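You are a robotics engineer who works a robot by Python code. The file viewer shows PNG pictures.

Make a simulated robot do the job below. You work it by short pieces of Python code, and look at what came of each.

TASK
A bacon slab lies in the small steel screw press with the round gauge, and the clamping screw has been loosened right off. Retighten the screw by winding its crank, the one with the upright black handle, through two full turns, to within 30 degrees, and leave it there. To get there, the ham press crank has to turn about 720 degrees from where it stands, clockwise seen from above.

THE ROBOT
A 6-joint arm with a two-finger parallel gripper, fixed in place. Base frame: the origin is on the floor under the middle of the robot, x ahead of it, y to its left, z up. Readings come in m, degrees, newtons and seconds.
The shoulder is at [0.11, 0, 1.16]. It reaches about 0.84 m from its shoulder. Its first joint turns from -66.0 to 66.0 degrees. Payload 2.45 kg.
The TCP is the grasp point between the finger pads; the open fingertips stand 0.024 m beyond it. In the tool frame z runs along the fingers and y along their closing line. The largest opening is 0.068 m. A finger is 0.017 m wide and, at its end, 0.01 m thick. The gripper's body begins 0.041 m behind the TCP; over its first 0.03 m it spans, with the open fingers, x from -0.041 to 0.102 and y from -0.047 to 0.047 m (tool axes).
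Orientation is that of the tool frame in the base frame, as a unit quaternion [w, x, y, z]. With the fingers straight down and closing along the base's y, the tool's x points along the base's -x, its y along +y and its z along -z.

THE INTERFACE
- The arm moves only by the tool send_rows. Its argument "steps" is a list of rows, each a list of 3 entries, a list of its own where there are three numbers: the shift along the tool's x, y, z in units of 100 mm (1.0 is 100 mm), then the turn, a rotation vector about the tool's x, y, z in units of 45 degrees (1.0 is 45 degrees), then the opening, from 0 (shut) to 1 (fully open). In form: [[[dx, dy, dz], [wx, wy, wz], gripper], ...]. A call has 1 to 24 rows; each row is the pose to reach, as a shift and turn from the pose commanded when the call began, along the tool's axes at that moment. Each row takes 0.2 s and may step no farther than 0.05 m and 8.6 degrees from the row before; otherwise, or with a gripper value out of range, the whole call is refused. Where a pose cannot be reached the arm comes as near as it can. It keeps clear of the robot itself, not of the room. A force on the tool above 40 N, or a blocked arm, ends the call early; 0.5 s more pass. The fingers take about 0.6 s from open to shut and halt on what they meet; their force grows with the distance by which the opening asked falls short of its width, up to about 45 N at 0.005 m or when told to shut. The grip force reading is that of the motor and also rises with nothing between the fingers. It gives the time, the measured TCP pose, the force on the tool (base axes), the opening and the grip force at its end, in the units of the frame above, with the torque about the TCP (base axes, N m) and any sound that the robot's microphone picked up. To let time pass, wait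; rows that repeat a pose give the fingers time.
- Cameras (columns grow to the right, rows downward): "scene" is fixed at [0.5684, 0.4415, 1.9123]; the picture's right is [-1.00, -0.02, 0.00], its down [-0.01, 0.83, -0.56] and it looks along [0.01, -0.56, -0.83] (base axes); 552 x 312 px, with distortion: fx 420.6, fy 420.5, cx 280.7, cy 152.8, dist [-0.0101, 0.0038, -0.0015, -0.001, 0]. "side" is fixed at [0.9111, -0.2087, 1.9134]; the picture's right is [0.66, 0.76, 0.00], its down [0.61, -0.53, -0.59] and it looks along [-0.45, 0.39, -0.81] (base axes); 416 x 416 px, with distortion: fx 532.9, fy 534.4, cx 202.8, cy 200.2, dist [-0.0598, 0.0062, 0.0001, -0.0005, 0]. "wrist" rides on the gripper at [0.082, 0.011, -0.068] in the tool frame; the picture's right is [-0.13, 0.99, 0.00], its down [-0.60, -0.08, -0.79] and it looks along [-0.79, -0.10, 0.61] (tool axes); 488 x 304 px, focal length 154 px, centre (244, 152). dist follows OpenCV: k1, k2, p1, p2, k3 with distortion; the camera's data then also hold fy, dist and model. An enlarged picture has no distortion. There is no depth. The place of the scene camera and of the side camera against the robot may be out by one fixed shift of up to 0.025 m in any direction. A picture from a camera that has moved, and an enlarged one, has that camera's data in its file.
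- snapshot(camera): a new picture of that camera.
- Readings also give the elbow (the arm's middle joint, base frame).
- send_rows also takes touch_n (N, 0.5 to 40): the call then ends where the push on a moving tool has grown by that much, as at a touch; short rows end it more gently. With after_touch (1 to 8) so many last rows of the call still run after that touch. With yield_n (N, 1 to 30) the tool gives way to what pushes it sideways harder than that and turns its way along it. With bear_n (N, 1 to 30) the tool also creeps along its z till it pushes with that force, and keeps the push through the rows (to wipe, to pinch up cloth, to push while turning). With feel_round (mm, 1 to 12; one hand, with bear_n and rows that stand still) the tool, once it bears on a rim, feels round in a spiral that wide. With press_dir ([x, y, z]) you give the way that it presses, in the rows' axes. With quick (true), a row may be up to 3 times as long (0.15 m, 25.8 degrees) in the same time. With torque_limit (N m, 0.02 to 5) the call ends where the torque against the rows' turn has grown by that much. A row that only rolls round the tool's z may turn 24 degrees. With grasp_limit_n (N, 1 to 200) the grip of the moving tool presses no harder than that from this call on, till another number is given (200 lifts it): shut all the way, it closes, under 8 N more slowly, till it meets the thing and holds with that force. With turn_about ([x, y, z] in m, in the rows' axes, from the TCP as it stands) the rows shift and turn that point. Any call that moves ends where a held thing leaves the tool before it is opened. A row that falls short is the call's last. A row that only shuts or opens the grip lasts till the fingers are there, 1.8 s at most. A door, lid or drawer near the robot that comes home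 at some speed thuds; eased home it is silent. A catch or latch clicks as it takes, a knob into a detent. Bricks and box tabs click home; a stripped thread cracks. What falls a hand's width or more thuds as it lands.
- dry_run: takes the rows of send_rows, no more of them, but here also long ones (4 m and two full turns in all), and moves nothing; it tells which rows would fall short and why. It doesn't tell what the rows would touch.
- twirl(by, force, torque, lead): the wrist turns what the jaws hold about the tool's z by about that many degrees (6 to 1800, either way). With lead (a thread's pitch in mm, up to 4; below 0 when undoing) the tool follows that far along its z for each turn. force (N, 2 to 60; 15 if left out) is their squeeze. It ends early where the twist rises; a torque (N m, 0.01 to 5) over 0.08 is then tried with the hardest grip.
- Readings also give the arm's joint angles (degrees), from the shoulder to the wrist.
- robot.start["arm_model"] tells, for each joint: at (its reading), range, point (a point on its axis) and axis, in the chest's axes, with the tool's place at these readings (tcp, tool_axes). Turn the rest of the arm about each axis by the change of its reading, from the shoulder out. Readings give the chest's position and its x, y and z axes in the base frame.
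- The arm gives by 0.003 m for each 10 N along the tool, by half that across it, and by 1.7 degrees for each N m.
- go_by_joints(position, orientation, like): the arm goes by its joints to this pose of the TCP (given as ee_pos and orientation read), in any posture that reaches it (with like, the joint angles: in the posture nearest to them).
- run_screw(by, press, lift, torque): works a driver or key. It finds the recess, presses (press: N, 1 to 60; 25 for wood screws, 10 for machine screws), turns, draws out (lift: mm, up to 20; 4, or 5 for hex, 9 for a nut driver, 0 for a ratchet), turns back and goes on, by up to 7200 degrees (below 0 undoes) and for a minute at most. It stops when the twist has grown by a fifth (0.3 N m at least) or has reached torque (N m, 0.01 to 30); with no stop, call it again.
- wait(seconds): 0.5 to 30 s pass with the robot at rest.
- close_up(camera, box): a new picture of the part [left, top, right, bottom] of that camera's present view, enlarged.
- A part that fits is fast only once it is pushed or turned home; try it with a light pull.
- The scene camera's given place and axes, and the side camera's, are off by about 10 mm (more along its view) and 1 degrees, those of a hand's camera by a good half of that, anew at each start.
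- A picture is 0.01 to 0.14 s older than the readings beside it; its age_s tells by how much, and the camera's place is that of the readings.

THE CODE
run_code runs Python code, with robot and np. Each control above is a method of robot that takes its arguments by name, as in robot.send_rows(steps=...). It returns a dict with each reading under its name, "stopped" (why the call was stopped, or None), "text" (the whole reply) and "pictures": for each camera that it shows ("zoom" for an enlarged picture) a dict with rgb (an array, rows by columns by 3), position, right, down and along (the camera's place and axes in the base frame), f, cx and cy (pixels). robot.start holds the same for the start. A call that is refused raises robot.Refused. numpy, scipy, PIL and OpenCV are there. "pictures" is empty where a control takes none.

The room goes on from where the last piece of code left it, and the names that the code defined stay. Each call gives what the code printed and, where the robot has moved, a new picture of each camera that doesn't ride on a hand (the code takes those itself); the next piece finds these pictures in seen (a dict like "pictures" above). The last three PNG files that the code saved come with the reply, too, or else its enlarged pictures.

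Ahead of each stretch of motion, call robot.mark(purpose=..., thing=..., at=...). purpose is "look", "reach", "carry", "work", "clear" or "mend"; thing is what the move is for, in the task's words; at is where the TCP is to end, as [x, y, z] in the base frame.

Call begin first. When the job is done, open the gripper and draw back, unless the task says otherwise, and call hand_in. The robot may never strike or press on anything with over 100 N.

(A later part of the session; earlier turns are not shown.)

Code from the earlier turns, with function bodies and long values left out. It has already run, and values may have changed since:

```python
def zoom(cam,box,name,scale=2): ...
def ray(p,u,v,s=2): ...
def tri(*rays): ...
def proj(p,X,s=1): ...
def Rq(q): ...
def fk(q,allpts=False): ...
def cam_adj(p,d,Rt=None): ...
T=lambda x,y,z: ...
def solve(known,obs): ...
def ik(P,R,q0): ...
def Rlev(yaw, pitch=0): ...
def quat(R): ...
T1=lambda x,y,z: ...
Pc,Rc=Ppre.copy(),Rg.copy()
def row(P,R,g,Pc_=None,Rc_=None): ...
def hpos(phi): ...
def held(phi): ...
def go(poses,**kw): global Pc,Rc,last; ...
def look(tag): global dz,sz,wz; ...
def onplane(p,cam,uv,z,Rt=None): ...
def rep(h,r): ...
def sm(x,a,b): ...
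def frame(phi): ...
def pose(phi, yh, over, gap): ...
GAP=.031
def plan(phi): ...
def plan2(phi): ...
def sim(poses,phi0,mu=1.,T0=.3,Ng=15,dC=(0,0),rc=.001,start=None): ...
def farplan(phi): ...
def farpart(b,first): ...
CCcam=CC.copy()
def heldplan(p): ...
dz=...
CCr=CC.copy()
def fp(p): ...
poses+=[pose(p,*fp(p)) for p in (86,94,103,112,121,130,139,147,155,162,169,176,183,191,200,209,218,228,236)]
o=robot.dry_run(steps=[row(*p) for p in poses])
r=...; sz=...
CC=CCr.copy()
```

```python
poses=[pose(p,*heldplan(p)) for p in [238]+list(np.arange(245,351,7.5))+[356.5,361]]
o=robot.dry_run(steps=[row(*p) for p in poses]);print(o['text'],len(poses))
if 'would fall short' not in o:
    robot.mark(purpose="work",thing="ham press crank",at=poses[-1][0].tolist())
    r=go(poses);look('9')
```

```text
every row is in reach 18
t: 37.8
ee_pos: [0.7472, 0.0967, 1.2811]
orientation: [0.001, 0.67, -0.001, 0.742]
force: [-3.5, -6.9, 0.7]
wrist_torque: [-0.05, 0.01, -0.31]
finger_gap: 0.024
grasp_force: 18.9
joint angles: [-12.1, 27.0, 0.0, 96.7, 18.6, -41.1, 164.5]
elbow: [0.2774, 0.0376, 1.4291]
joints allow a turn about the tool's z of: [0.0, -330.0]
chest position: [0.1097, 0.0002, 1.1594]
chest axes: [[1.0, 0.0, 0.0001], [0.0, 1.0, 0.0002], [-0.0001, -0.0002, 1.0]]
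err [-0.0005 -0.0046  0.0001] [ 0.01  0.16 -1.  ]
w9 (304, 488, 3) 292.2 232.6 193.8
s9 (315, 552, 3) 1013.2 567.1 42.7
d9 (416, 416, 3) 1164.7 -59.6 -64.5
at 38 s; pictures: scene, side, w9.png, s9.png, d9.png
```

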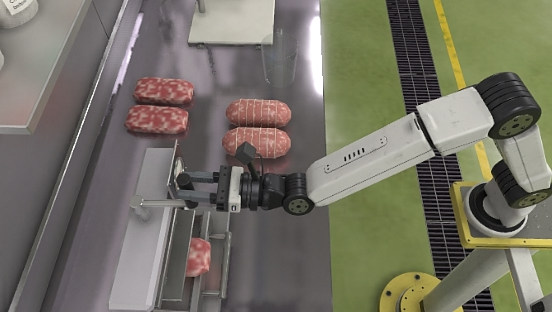

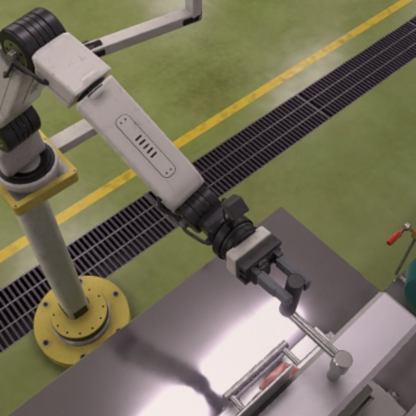

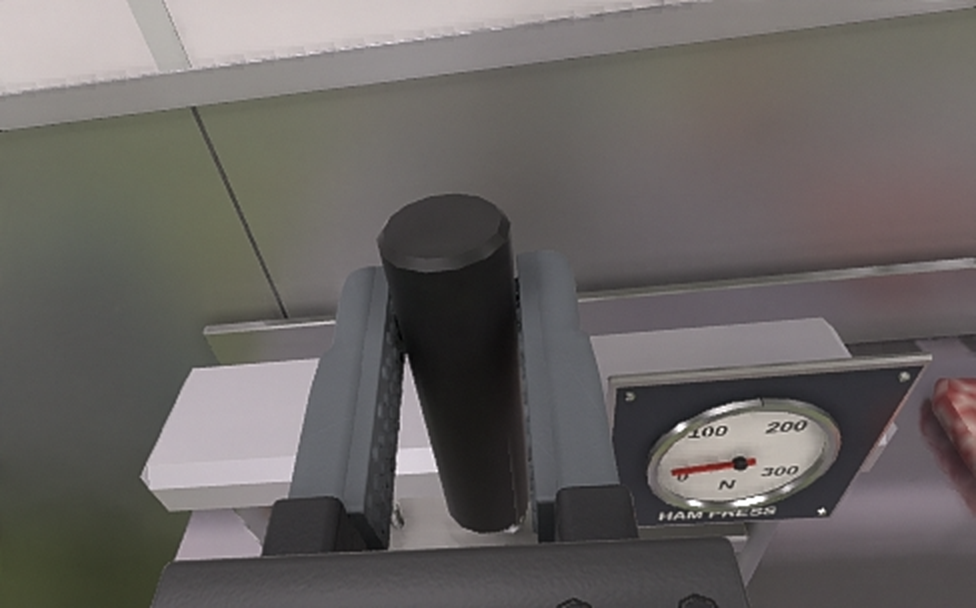

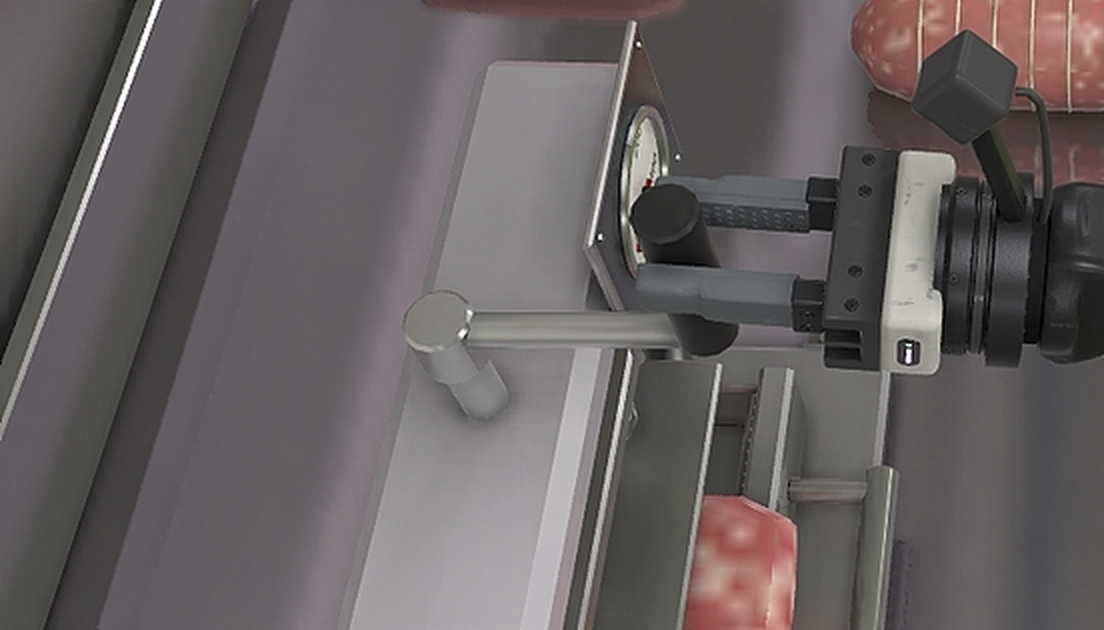

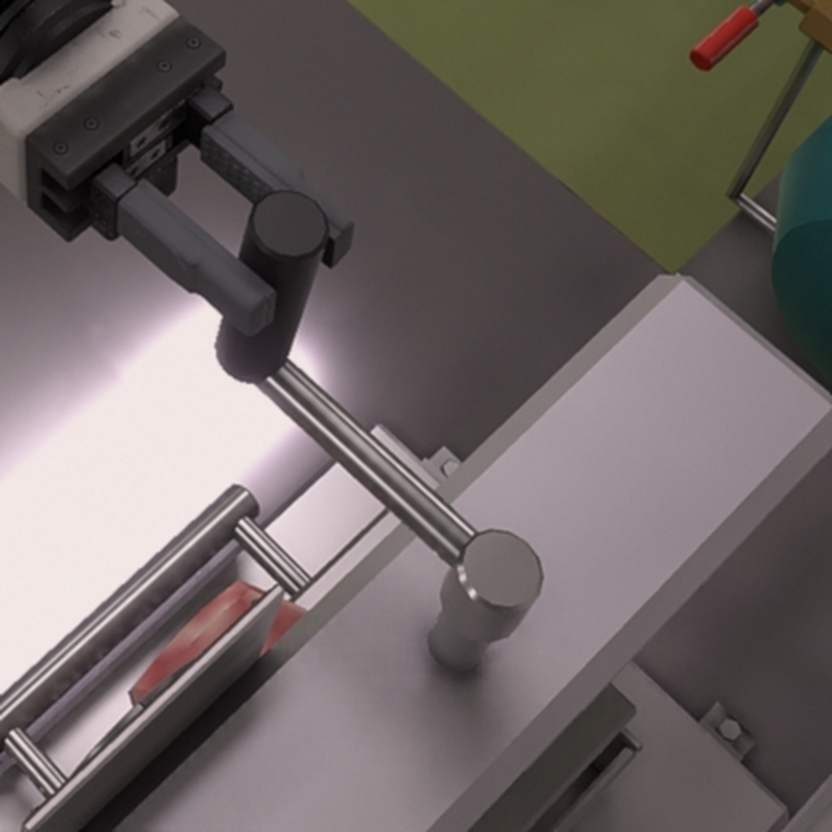

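```python
back=np.array([-.11,-.004,.01])
poses=[(Pc.copy(),Rc.copy(),.7)]+[(Pc+back*s,Rc.copy(),1) for s in (.1,.3,.55,.8,.95,1)]
o=robot.dry_run(steps=[row(*p) for p in poses]);print(o['text'])
robot.mark(purpose="clear",thing="ham press crank",at=poses[-1][0].tolist())
r=go(poses)
ze=zoom("scene",[120,160,220,220],"ze");zf=zoom("side",[265,265,365,385],"zf");wz=zoom("wrist",[170,50,330,210],"w10")
```

```text
every row is in reach
t: 40.3
ee_pos: [0.6378, 0.0972, 1.2922]
orientation: [-0.005, 0.67, 0.004, 0.742]
force: [-0.4, -0.1, 0.5]
wrist_torque: [0.04, 0.0, 0.0]
finger_gap: 0.0675
grasp_force: 0.1
joint angles: [-15.2, 9.5, 0.0, 119.6, 19.8, -46.9, 164.8]
elbow: [0.1875, 0.0175, 1.4675]
joints allow a turn about the tool's z of: [0.0, -330.0]
chest position: [0.1098, 0.0004, 1.1594]
chest axes: [[1.0, 0.0, 0.0], [0.0, 1.0, 0.0], [0.0, 0.0, 1.0]]
err [ 0.0001 -0.0001  0.0012] [ 0.04  0.16 -0.1 ]
ze (315, 552, 3) 2197.8 854.8 -37.7
zf (416, 416, 3) 1817.8 -178.8 -220.9
w10 (304, 488, 3) 292.2 232.6 193.8
at 40 s; pictures: scene, side, ze.png, zf.png, w10.png
```

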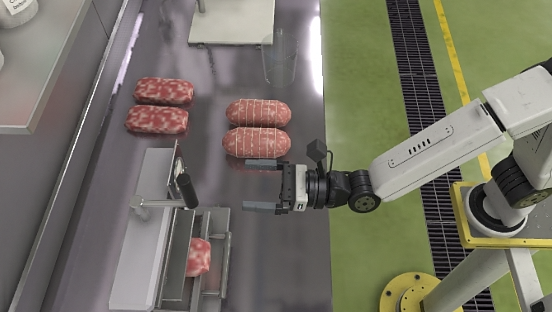

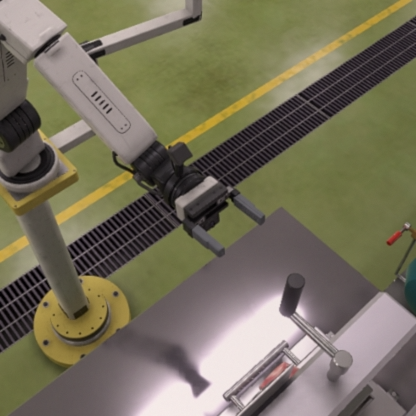

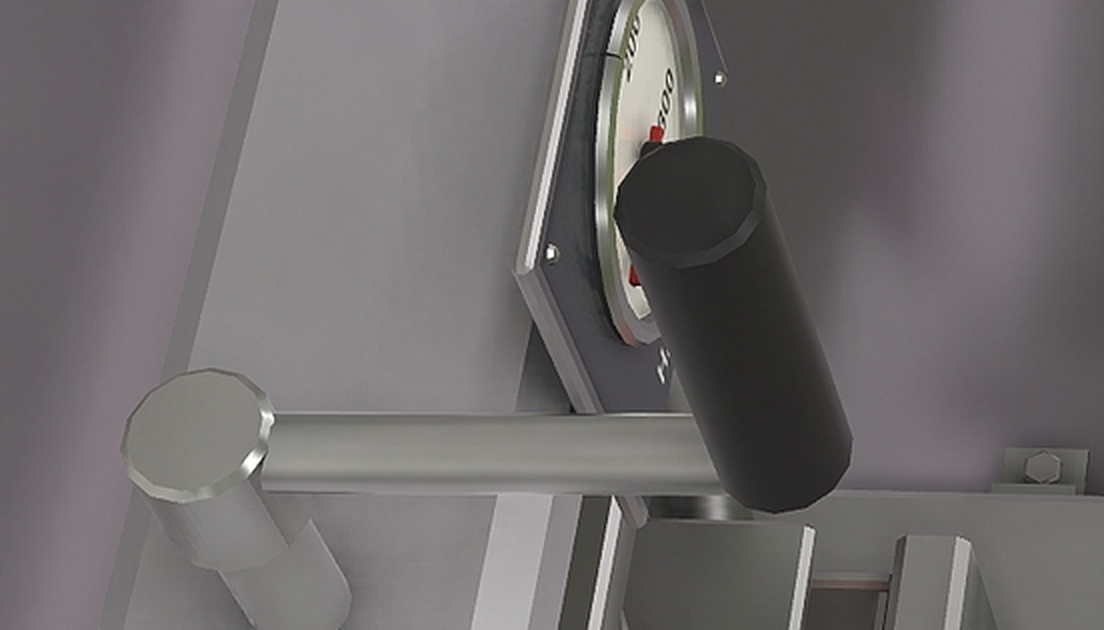

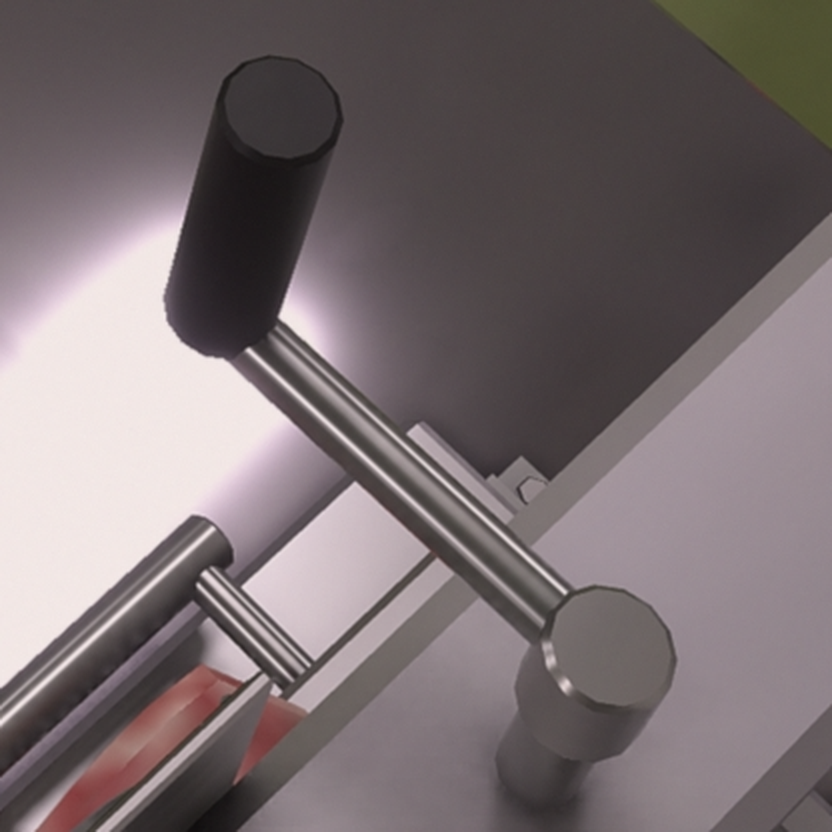

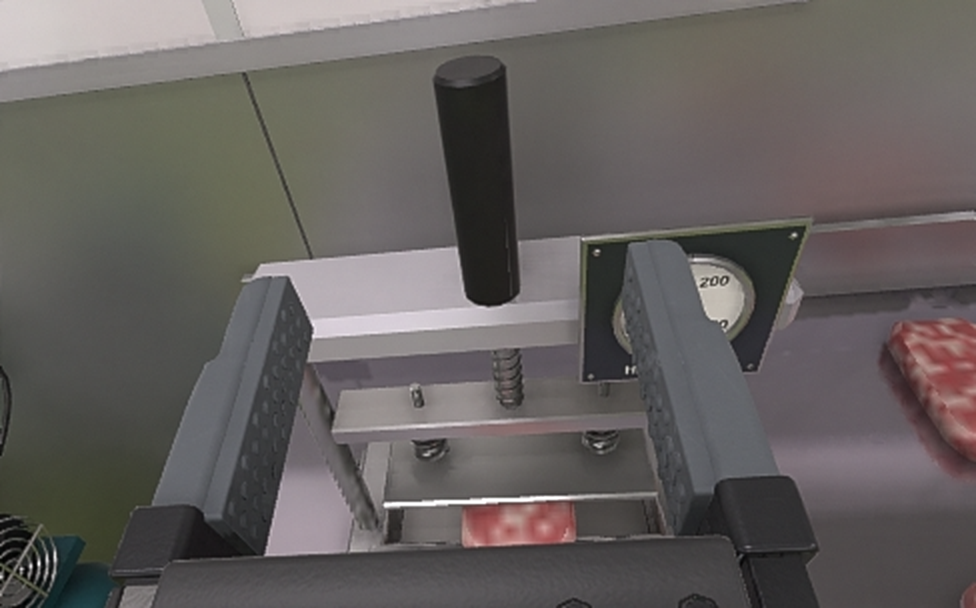

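Request:
hand_in()

```text
Handed in.
```

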